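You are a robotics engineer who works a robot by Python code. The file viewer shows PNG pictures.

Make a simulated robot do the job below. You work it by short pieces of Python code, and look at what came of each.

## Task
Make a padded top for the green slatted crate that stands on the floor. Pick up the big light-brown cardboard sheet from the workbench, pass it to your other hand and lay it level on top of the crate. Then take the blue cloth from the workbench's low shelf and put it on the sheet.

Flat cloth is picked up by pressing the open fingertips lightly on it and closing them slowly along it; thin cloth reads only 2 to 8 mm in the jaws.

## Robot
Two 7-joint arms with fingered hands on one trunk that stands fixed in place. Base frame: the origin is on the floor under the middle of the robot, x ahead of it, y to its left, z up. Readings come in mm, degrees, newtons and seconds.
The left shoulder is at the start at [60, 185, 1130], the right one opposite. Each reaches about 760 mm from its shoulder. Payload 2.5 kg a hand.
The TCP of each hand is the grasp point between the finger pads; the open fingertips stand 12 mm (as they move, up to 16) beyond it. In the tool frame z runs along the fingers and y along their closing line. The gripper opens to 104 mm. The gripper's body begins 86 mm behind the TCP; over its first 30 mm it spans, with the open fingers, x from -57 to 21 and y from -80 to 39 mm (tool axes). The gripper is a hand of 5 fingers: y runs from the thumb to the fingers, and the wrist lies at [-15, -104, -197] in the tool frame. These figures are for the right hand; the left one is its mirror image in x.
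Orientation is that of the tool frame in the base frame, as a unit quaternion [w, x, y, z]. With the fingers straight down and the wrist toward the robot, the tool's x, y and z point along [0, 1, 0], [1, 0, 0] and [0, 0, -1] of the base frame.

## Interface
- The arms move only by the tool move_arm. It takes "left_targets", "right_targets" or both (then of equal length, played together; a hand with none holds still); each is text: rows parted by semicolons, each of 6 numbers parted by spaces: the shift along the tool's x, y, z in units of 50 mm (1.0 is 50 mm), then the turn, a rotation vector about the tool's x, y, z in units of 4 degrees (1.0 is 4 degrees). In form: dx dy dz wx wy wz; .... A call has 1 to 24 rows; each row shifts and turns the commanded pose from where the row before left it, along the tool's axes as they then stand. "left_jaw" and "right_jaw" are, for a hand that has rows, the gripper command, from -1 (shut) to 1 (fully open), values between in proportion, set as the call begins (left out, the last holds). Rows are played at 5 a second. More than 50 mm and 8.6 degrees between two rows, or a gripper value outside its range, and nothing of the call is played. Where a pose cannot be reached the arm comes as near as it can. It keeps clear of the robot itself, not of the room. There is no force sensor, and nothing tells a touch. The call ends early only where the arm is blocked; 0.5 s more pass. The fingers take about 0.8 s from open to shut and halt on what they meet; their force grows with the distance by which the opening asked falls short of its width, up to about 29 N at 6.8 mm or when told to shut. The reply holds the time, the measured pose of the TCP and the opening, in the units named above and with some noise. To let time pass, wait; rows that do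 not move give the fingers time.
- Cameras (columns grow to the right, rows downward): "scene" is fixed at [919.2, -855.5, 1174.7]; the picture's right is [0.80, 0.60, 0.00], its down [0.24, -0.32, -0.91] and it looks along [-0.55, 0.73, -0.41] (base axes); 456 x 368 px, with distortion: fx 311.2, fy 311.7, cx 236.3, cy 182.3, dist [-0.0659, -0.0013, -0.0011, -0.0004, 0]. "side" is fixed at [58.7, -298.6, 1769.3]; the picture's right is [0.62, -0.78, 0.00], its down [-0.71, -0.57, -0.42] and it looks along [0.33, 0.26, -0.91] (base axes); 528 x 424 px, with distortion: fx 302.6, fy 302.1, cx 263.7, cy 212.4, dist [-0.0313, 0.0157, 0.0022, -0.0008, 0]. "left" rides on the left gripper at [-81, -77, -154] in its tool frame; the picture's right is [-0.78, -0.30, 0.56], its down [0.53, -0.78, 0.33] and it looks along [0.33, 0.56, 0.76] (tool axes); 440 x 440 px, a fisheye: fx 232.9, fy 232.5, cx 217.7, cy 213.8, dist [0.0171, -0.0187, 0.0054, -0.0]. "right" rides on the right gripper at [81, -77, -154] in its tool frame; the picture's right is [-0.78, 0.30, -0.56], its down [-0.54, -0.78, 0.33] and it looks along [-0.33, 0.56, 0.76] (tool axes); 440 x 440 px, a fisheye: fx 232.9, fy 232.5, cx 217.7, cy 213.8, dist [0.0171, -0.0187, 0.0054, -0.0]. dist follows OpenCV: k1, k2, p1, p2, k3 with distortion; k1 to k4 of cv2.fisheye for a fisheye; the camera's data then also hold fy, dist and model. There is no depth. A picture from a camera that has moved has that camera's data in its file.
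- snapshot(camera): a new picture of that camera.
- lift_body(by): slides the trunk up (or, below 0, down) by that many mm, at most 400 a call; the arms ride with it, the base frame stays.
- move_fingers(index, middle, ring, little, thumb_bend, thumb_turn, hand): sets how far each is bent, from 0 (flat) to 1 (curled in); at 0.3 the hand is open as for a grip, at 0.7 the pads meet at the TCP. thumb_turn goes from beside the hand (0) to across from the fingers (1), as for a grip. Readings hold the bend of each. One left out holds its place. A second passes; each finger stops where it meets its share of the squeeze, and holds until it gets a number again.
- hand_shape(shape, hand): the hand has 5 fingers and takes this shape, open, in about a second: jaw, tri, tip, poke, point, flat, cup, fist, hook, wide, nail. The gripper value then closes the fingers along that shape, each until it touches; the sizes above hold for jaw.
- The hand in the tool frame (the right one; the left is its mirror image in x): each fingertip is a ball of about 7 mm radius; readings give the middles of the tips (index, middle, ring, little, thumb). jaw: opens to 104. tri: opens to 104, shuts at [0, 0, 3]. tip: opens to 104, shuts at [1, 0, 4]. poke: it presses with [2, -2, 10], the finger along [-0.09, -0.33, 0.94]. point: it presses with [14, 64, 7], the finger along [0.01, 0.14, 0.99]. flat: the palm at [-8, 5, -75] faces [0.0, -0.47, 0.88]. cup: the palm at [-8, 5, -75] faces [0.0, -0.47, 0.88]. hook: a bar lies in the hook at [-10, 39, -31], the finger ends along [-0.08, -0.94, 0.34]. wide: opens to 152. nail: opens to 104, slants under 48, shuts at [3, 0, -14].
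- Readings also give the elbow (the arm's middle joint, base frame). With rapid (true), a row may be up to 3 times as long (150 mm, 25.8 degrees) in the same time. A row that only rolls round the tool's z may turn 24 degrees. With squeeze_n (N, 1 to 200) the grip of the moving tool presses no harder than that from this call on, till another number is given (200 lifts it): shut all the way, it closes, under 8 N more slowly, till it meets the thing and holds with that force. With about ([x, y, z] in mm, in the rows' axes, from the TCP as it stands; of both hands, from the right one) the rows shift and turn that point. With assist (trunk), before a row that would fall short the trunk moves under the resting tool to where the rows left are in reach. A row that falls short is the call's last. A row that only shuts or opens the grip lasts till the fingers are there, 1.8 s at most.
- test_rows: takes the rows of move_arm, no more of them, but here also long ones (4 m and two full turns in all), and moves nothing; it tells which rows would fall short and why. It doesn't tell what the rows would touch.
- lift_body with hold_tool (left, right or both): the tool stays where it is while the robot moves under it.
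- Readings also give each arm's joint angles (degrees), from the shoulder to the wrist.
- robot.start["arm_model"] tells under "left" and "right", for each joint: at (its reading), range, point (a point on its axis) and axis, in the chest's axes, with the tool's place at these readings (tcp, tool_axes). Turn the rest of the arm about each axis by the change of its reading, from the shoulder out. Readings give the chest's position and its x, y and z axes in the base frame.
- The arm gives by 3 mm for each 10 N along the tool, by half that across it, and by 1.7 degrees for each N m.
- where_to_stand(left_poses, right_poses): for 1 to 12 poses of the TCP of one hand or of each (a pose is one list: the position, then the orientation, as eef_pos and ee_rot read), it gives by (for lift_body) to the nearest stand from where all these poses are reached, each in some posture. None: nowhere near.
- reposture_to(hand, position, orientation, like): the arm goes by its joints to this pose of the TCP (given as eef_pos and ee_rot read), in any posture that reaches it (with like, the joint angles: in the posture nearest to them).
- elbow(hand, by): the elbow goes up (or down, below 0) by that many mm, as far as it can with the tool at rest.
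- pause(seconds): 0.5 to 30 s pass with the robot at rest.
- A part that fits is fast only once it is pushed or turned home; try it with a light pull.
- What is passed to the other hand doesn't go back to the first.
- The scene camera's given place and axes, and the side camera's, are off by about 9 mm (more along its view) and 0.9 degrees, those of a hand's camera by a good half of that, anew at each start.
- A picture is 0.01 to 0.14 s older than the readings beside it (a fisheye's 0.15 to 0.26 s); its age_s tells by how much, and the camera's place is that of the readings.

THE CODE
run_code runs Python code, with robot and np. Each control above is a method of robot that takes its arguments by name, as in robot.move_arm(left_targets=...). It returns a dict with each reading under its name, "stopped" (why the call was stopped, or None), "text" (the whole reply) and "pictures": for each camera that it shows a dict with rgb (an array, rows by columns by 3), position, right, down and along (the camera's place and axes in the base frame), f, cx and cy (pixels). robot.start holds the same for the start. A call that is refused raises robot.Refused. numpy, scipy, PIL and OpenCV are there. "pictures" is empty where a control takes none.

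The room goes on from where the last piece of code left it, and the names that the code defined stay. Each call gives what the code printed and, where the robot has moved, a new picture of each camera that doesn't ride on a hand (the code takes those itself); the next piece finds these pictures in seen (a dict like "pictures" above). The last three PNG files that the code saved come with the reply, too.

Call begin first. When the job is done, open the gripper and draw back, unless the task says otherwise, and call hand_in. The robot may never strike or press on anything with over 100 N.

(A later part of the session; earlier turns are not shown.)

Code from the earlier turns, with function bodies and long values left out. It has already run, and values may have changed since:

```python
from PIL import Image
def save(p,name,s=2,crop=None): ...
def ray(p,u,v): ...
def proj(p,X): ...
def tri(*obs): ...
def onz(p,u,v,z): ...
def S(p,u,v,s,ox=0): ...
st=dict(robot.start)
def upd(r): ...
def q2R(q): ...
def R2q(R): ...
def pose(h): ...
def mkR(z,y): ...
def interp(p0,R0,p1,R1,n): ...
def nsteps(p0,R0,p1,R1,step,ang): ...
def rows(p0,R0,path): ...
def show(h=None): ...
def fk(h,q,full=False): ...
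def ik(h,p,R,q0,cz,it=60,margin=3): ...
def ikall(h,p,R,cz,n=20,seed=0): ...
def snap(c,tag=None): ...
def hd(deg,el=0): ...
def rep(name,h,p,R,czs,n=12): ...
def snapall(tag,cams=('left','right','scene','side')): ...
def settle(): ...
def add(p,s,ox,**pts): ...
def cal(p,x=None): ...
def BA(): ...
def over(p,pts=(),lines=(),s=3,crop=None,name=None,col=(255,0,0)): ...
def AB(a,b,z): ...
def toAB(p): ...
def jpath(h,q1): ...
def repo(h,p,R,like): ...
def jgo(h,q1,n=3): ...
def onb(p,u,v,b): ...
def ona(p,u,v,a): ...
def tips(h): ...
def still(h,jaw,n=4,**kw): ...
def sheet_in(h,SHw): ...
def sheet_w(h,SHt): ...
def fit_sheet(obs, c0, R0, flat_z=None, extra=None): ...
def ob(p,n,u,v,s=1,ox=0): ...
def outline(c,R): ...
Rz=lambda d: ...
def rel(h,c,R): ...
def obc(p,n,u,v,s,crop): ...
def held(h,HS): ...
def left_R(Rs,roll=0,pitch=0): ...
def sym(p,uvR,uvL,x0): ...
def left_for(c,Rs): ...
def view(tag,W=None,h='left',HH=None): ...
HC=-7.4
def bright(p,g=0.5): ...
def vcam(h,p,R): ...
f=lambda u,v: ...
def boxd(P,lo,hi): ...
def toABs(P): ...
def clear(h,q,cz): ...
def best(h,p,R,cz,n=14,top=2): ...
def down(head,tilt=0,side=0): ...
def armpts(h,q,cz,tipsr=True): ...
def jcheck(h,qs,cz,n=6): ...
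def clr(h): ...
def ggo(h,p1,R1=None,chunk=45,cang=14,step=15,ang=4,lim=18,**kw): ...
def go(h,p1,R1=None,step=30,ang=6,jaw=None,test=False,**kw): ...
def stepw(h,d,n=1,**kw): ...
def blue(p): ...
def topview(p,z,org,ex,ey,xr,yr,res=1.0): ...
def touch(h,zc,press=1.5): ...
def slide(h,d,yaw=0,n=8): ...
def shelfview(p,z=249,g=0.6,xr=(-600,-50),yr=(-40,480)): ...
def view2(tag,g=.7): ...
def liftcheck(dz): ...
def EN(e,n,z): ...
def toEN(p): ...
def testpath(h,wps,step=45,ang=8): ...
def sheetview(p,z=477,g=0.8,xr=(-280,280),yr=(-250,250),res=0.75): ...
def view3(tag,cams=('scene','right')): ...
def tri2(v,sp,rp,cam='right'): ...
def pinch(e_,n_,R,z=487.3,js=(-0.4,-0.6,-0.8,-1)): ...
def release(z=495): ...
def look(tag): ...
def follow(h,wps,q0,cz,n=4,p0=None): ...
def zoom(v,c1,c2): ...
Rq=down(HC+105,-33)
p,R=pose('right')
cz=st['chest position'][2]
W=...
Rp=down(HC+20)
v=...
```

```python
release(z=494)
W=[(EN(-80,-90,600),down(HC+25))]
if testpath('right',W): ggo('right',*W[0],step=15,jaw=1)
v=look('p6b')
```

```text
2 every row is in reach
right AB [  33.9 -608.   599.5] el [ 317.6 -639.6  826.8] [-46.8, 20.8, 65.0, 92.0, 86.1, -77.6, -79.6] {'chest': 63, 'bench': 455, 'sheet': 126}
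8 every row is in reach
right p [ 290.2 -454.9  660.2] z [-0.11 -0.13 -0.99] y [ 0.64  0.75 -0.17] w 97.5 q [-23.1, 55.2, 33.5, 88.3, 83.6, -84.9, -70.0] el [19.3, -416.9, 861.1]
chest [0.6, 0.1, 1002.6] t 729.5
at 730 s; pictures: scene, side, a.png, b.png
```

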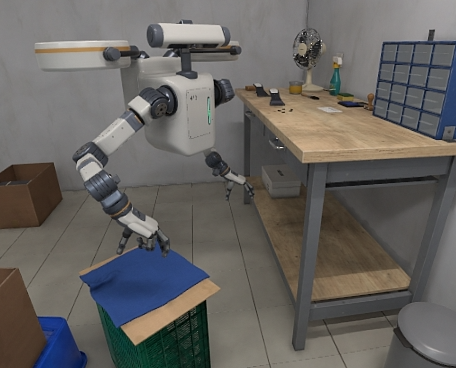

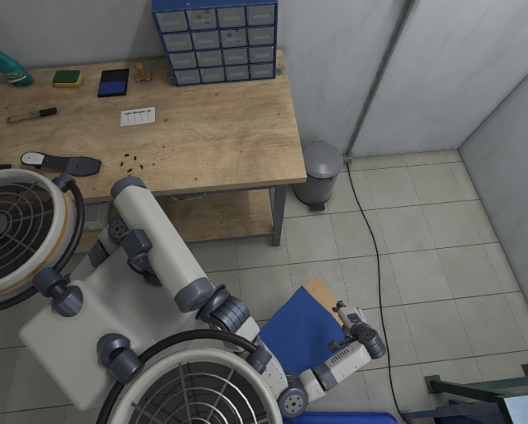

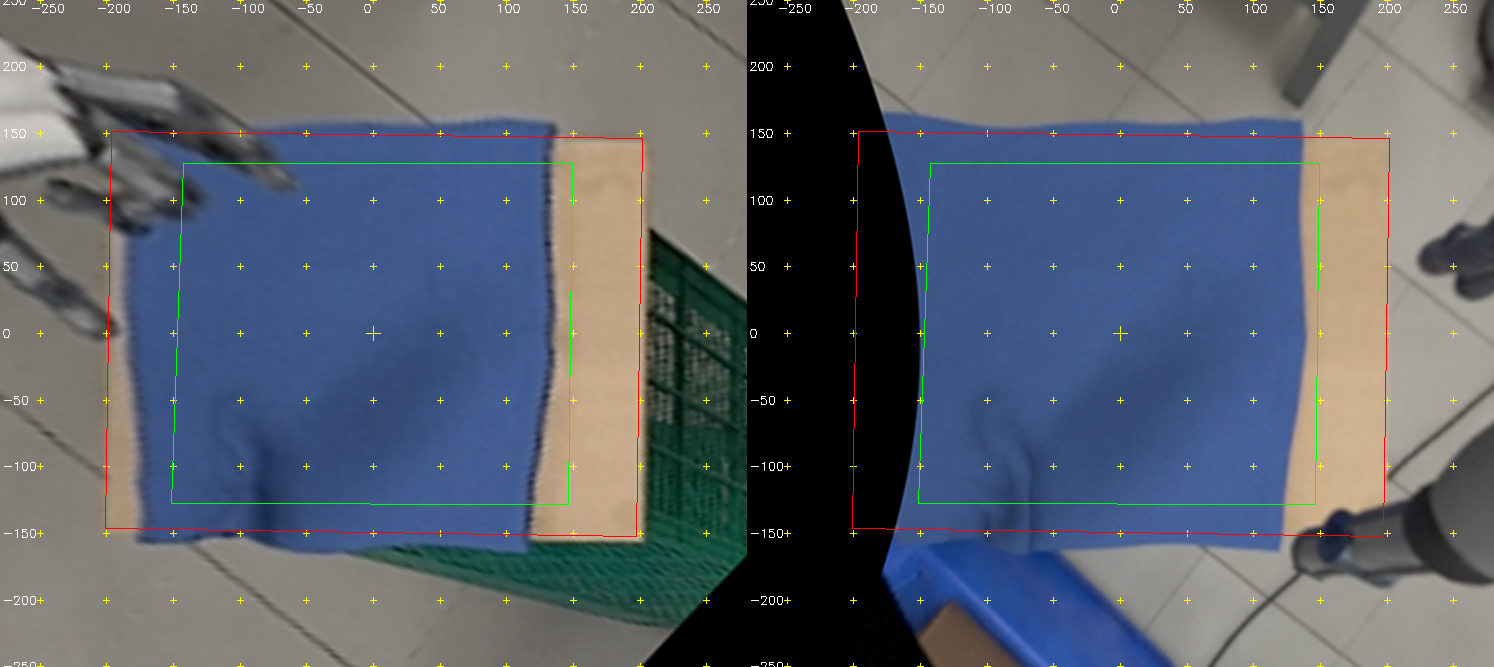

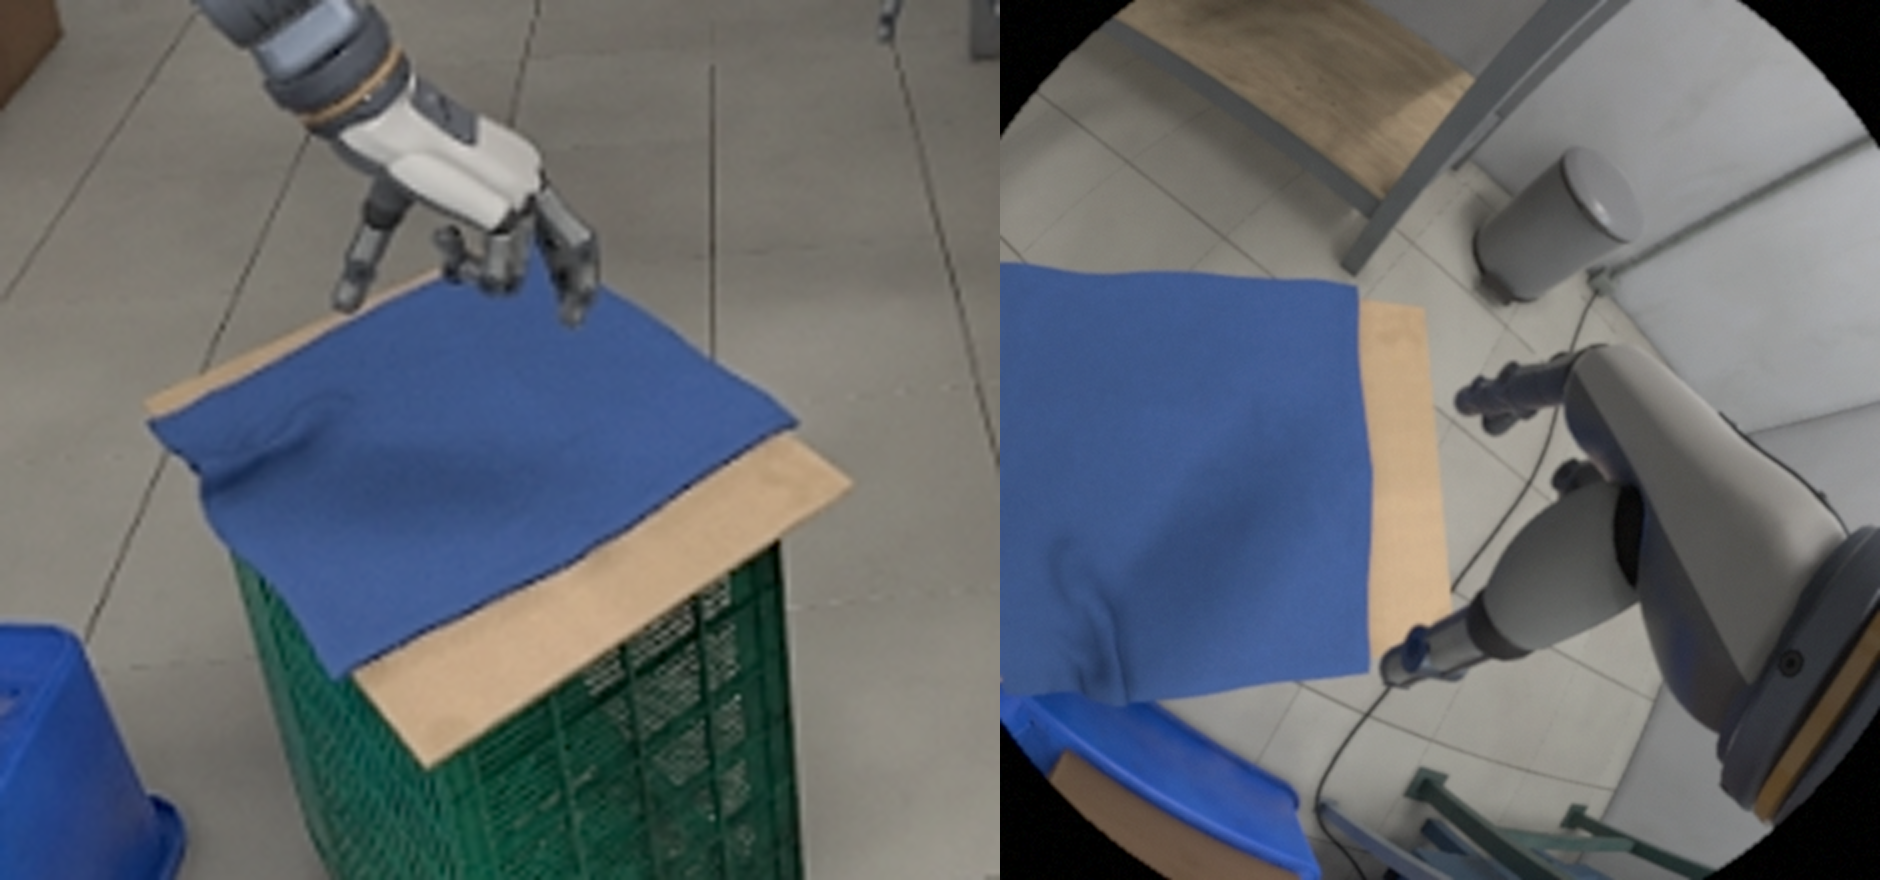

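```python
for a,b in [((852,483),(1424,310)),((799,424),(1357,287)),((336,677),(1369,671))]: print(tri2(v,a,b))
liftcheck(125)
r=upd(robot.hand_shape(shape='jaw',hand='right'))
r=upd(robot.lift_body(by=125)); print(r['stopped'])
r=upd(robot.pause(seconds=5)); show('right'); show('left'); print(clr('left'),clr('right'))
v=view3('final')
S0=robot.start['pictures']
def up(a,s=2): return np.array(Image.fromarray(a).resize((a.shape[1]*s,a.shape[0]*s),Image.BICUBIC))
Image.fromarray(np.hstack([up(S0['scene']['rgb']),up(v['scene']['rgb'])])).save('c.png')
Image.fromarray(np.hstack([up(S0['side']['rgb']),up(v['side']['rgb'])])).save('d.png')
Image.fromarray(np.hstack([sheetview(v[c]) for c in ('scene','right')])).save('e.png')
```

```text
(array([202.1, 144.2, 475.7]), [0.2, 0.2])
(array([136.2, 157.8, 476.4]), [0.9, 0.9])
(array([ 117.7, -161.9,  480.2]), [1.2, 1.2])
left {'chest': 48, 'bench': 83, 'sheet': 355}
right {'chest': 98, 'bench': 398, 'sheet': 177}
None
right p [ 290.4 -455.2  784.9] z [-0.11 -0.13 -0.98] y [ 0.63  0.75 -0.17] w 98.8 q [-22.5, 54.9, 33.9, 88.6, 83.0, -85.7, -69.7] el [19.8, -410.3, 982.8]
chest [-0.9, 0.5, 1127.2] t 740.1
left p [117.8 220.3 629.9] z [ 0.07  0.05 -1.  ] y [0.82 0.57 0.09] w 96.0 q [-63.4, 14.2, -14.5, 116.7, -64.6, -43.6, 98.2] el [-166.9, 243.7, 991.2]
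chest [-0.9, 0.5, 1127.2] t 740.1
{'chest': 48, 'bench': 82, 'sheet': 428} {'chest': 98, 'bench': 398, 'sheet': 304}
at 740 s; pictures: scene, side, b.png, c.png, e.png
```

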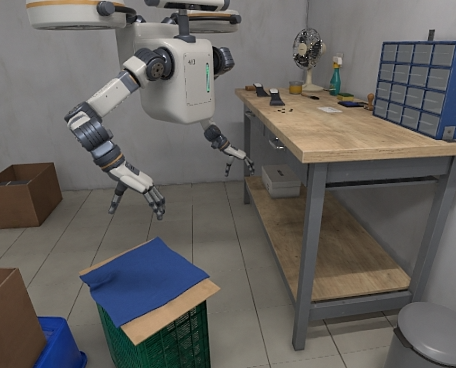

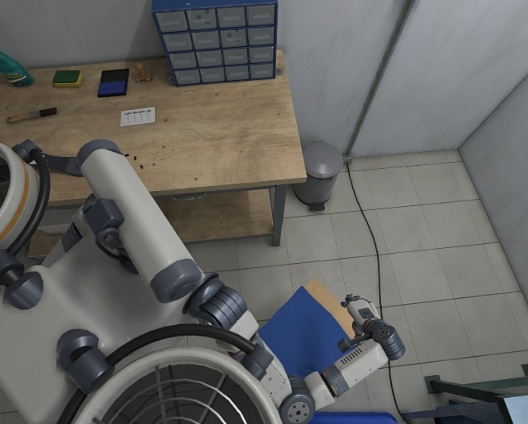

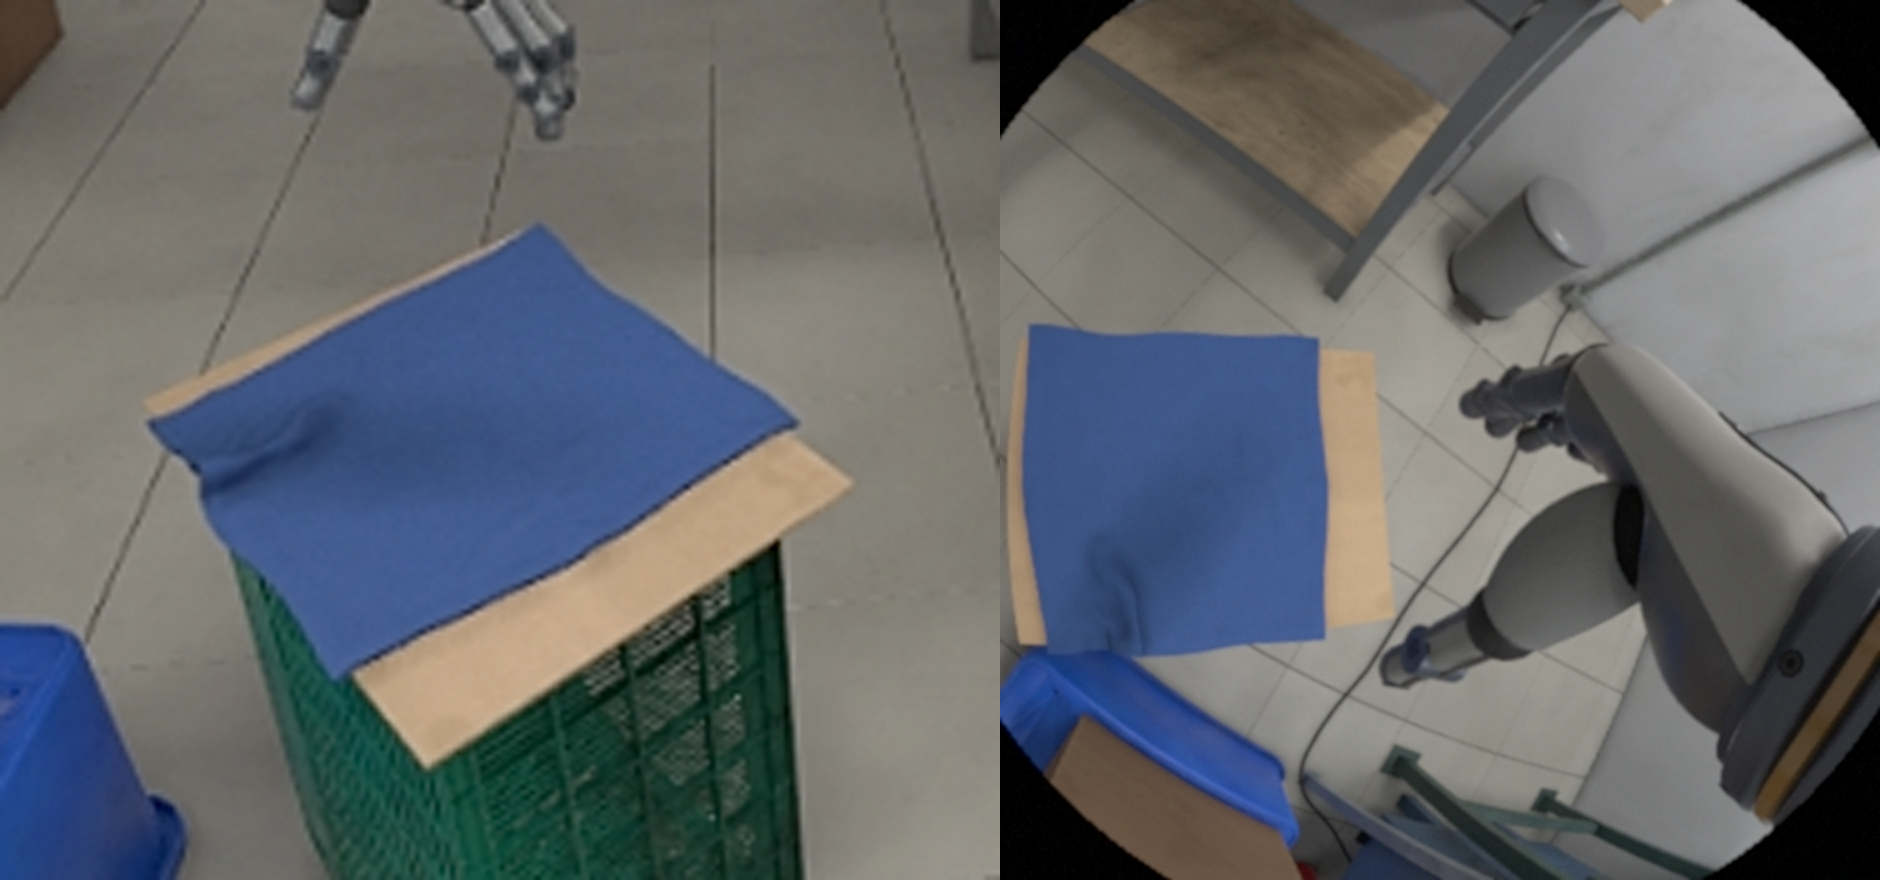

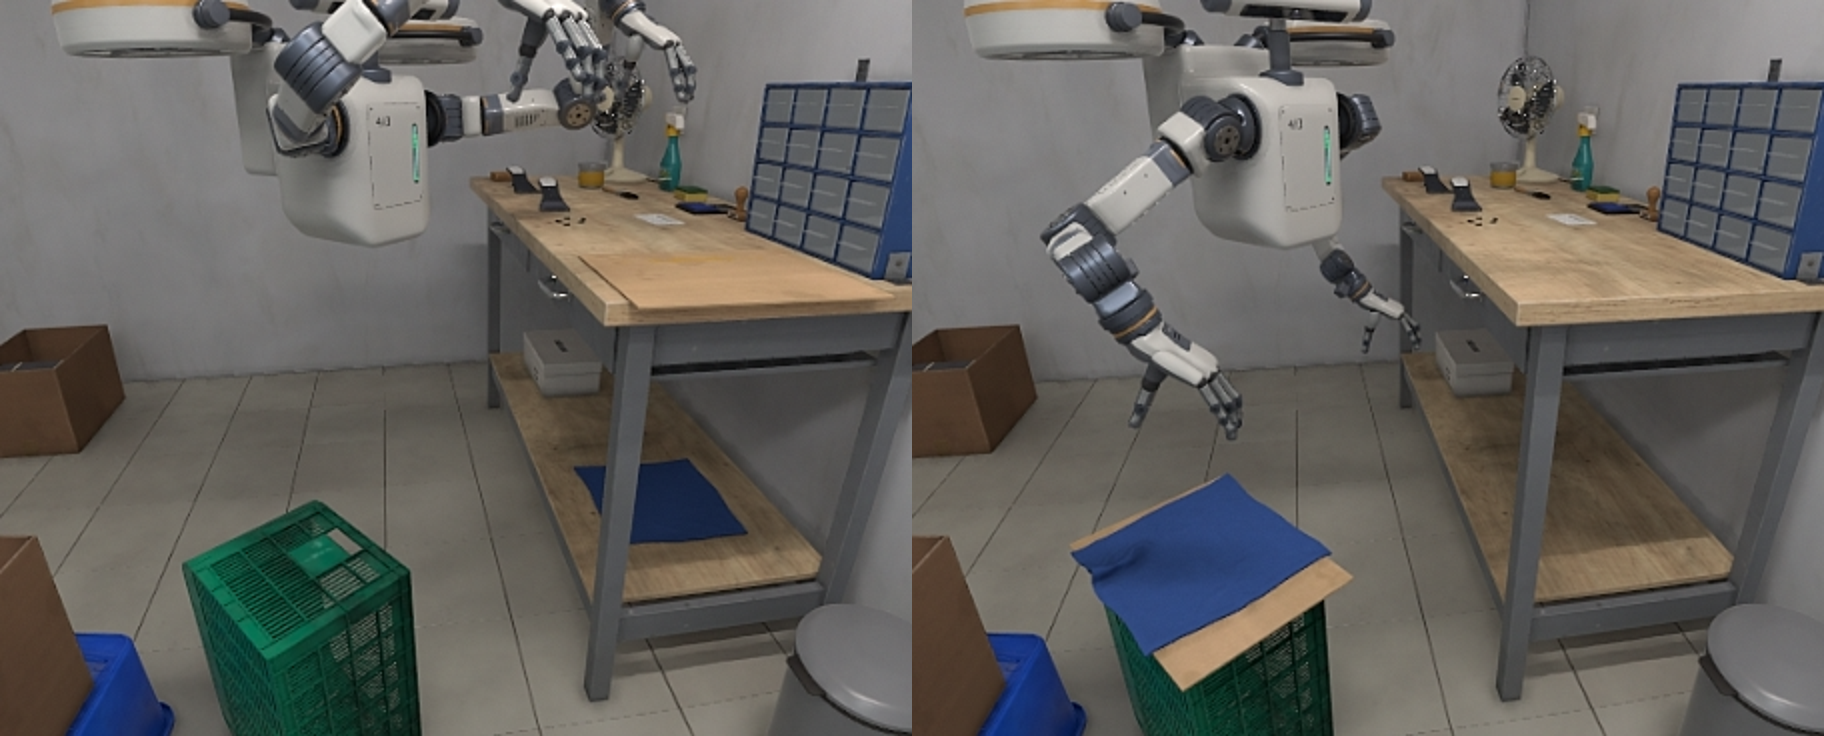

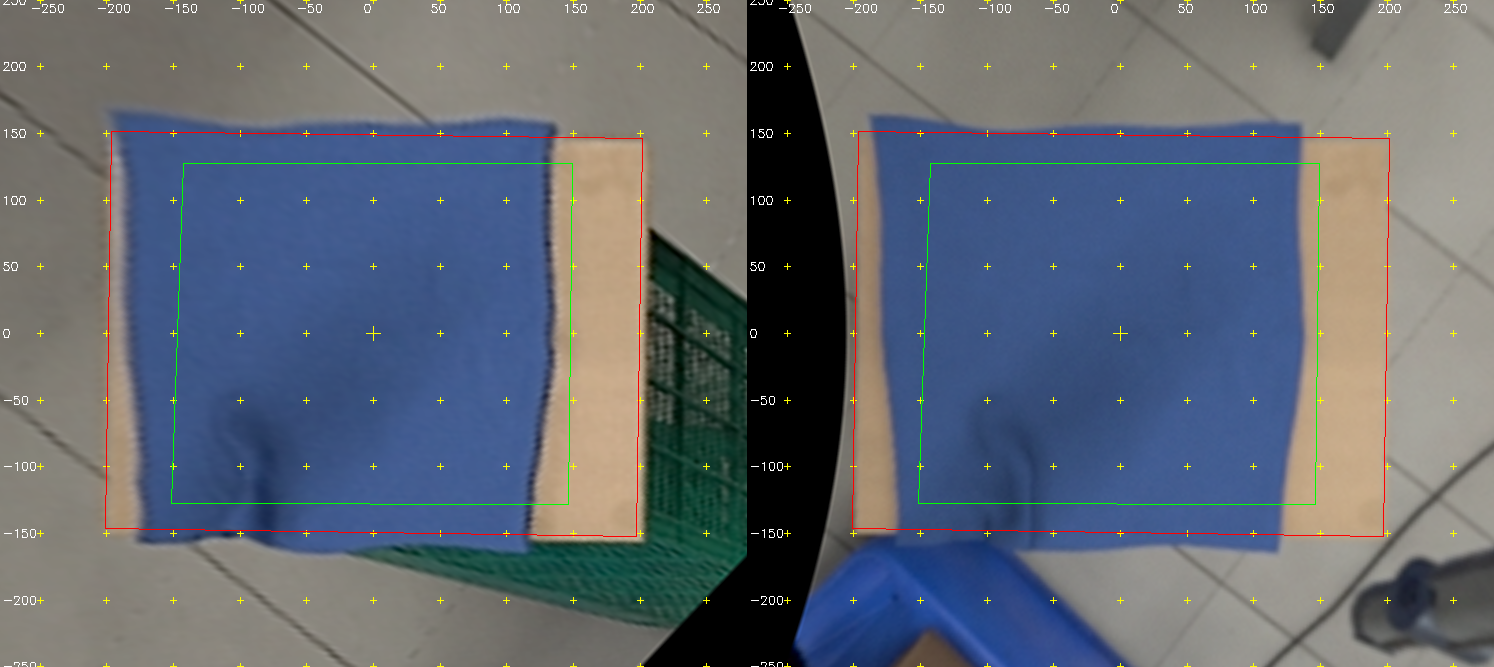

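Request:
hand_in()

```text
Handed in.
```

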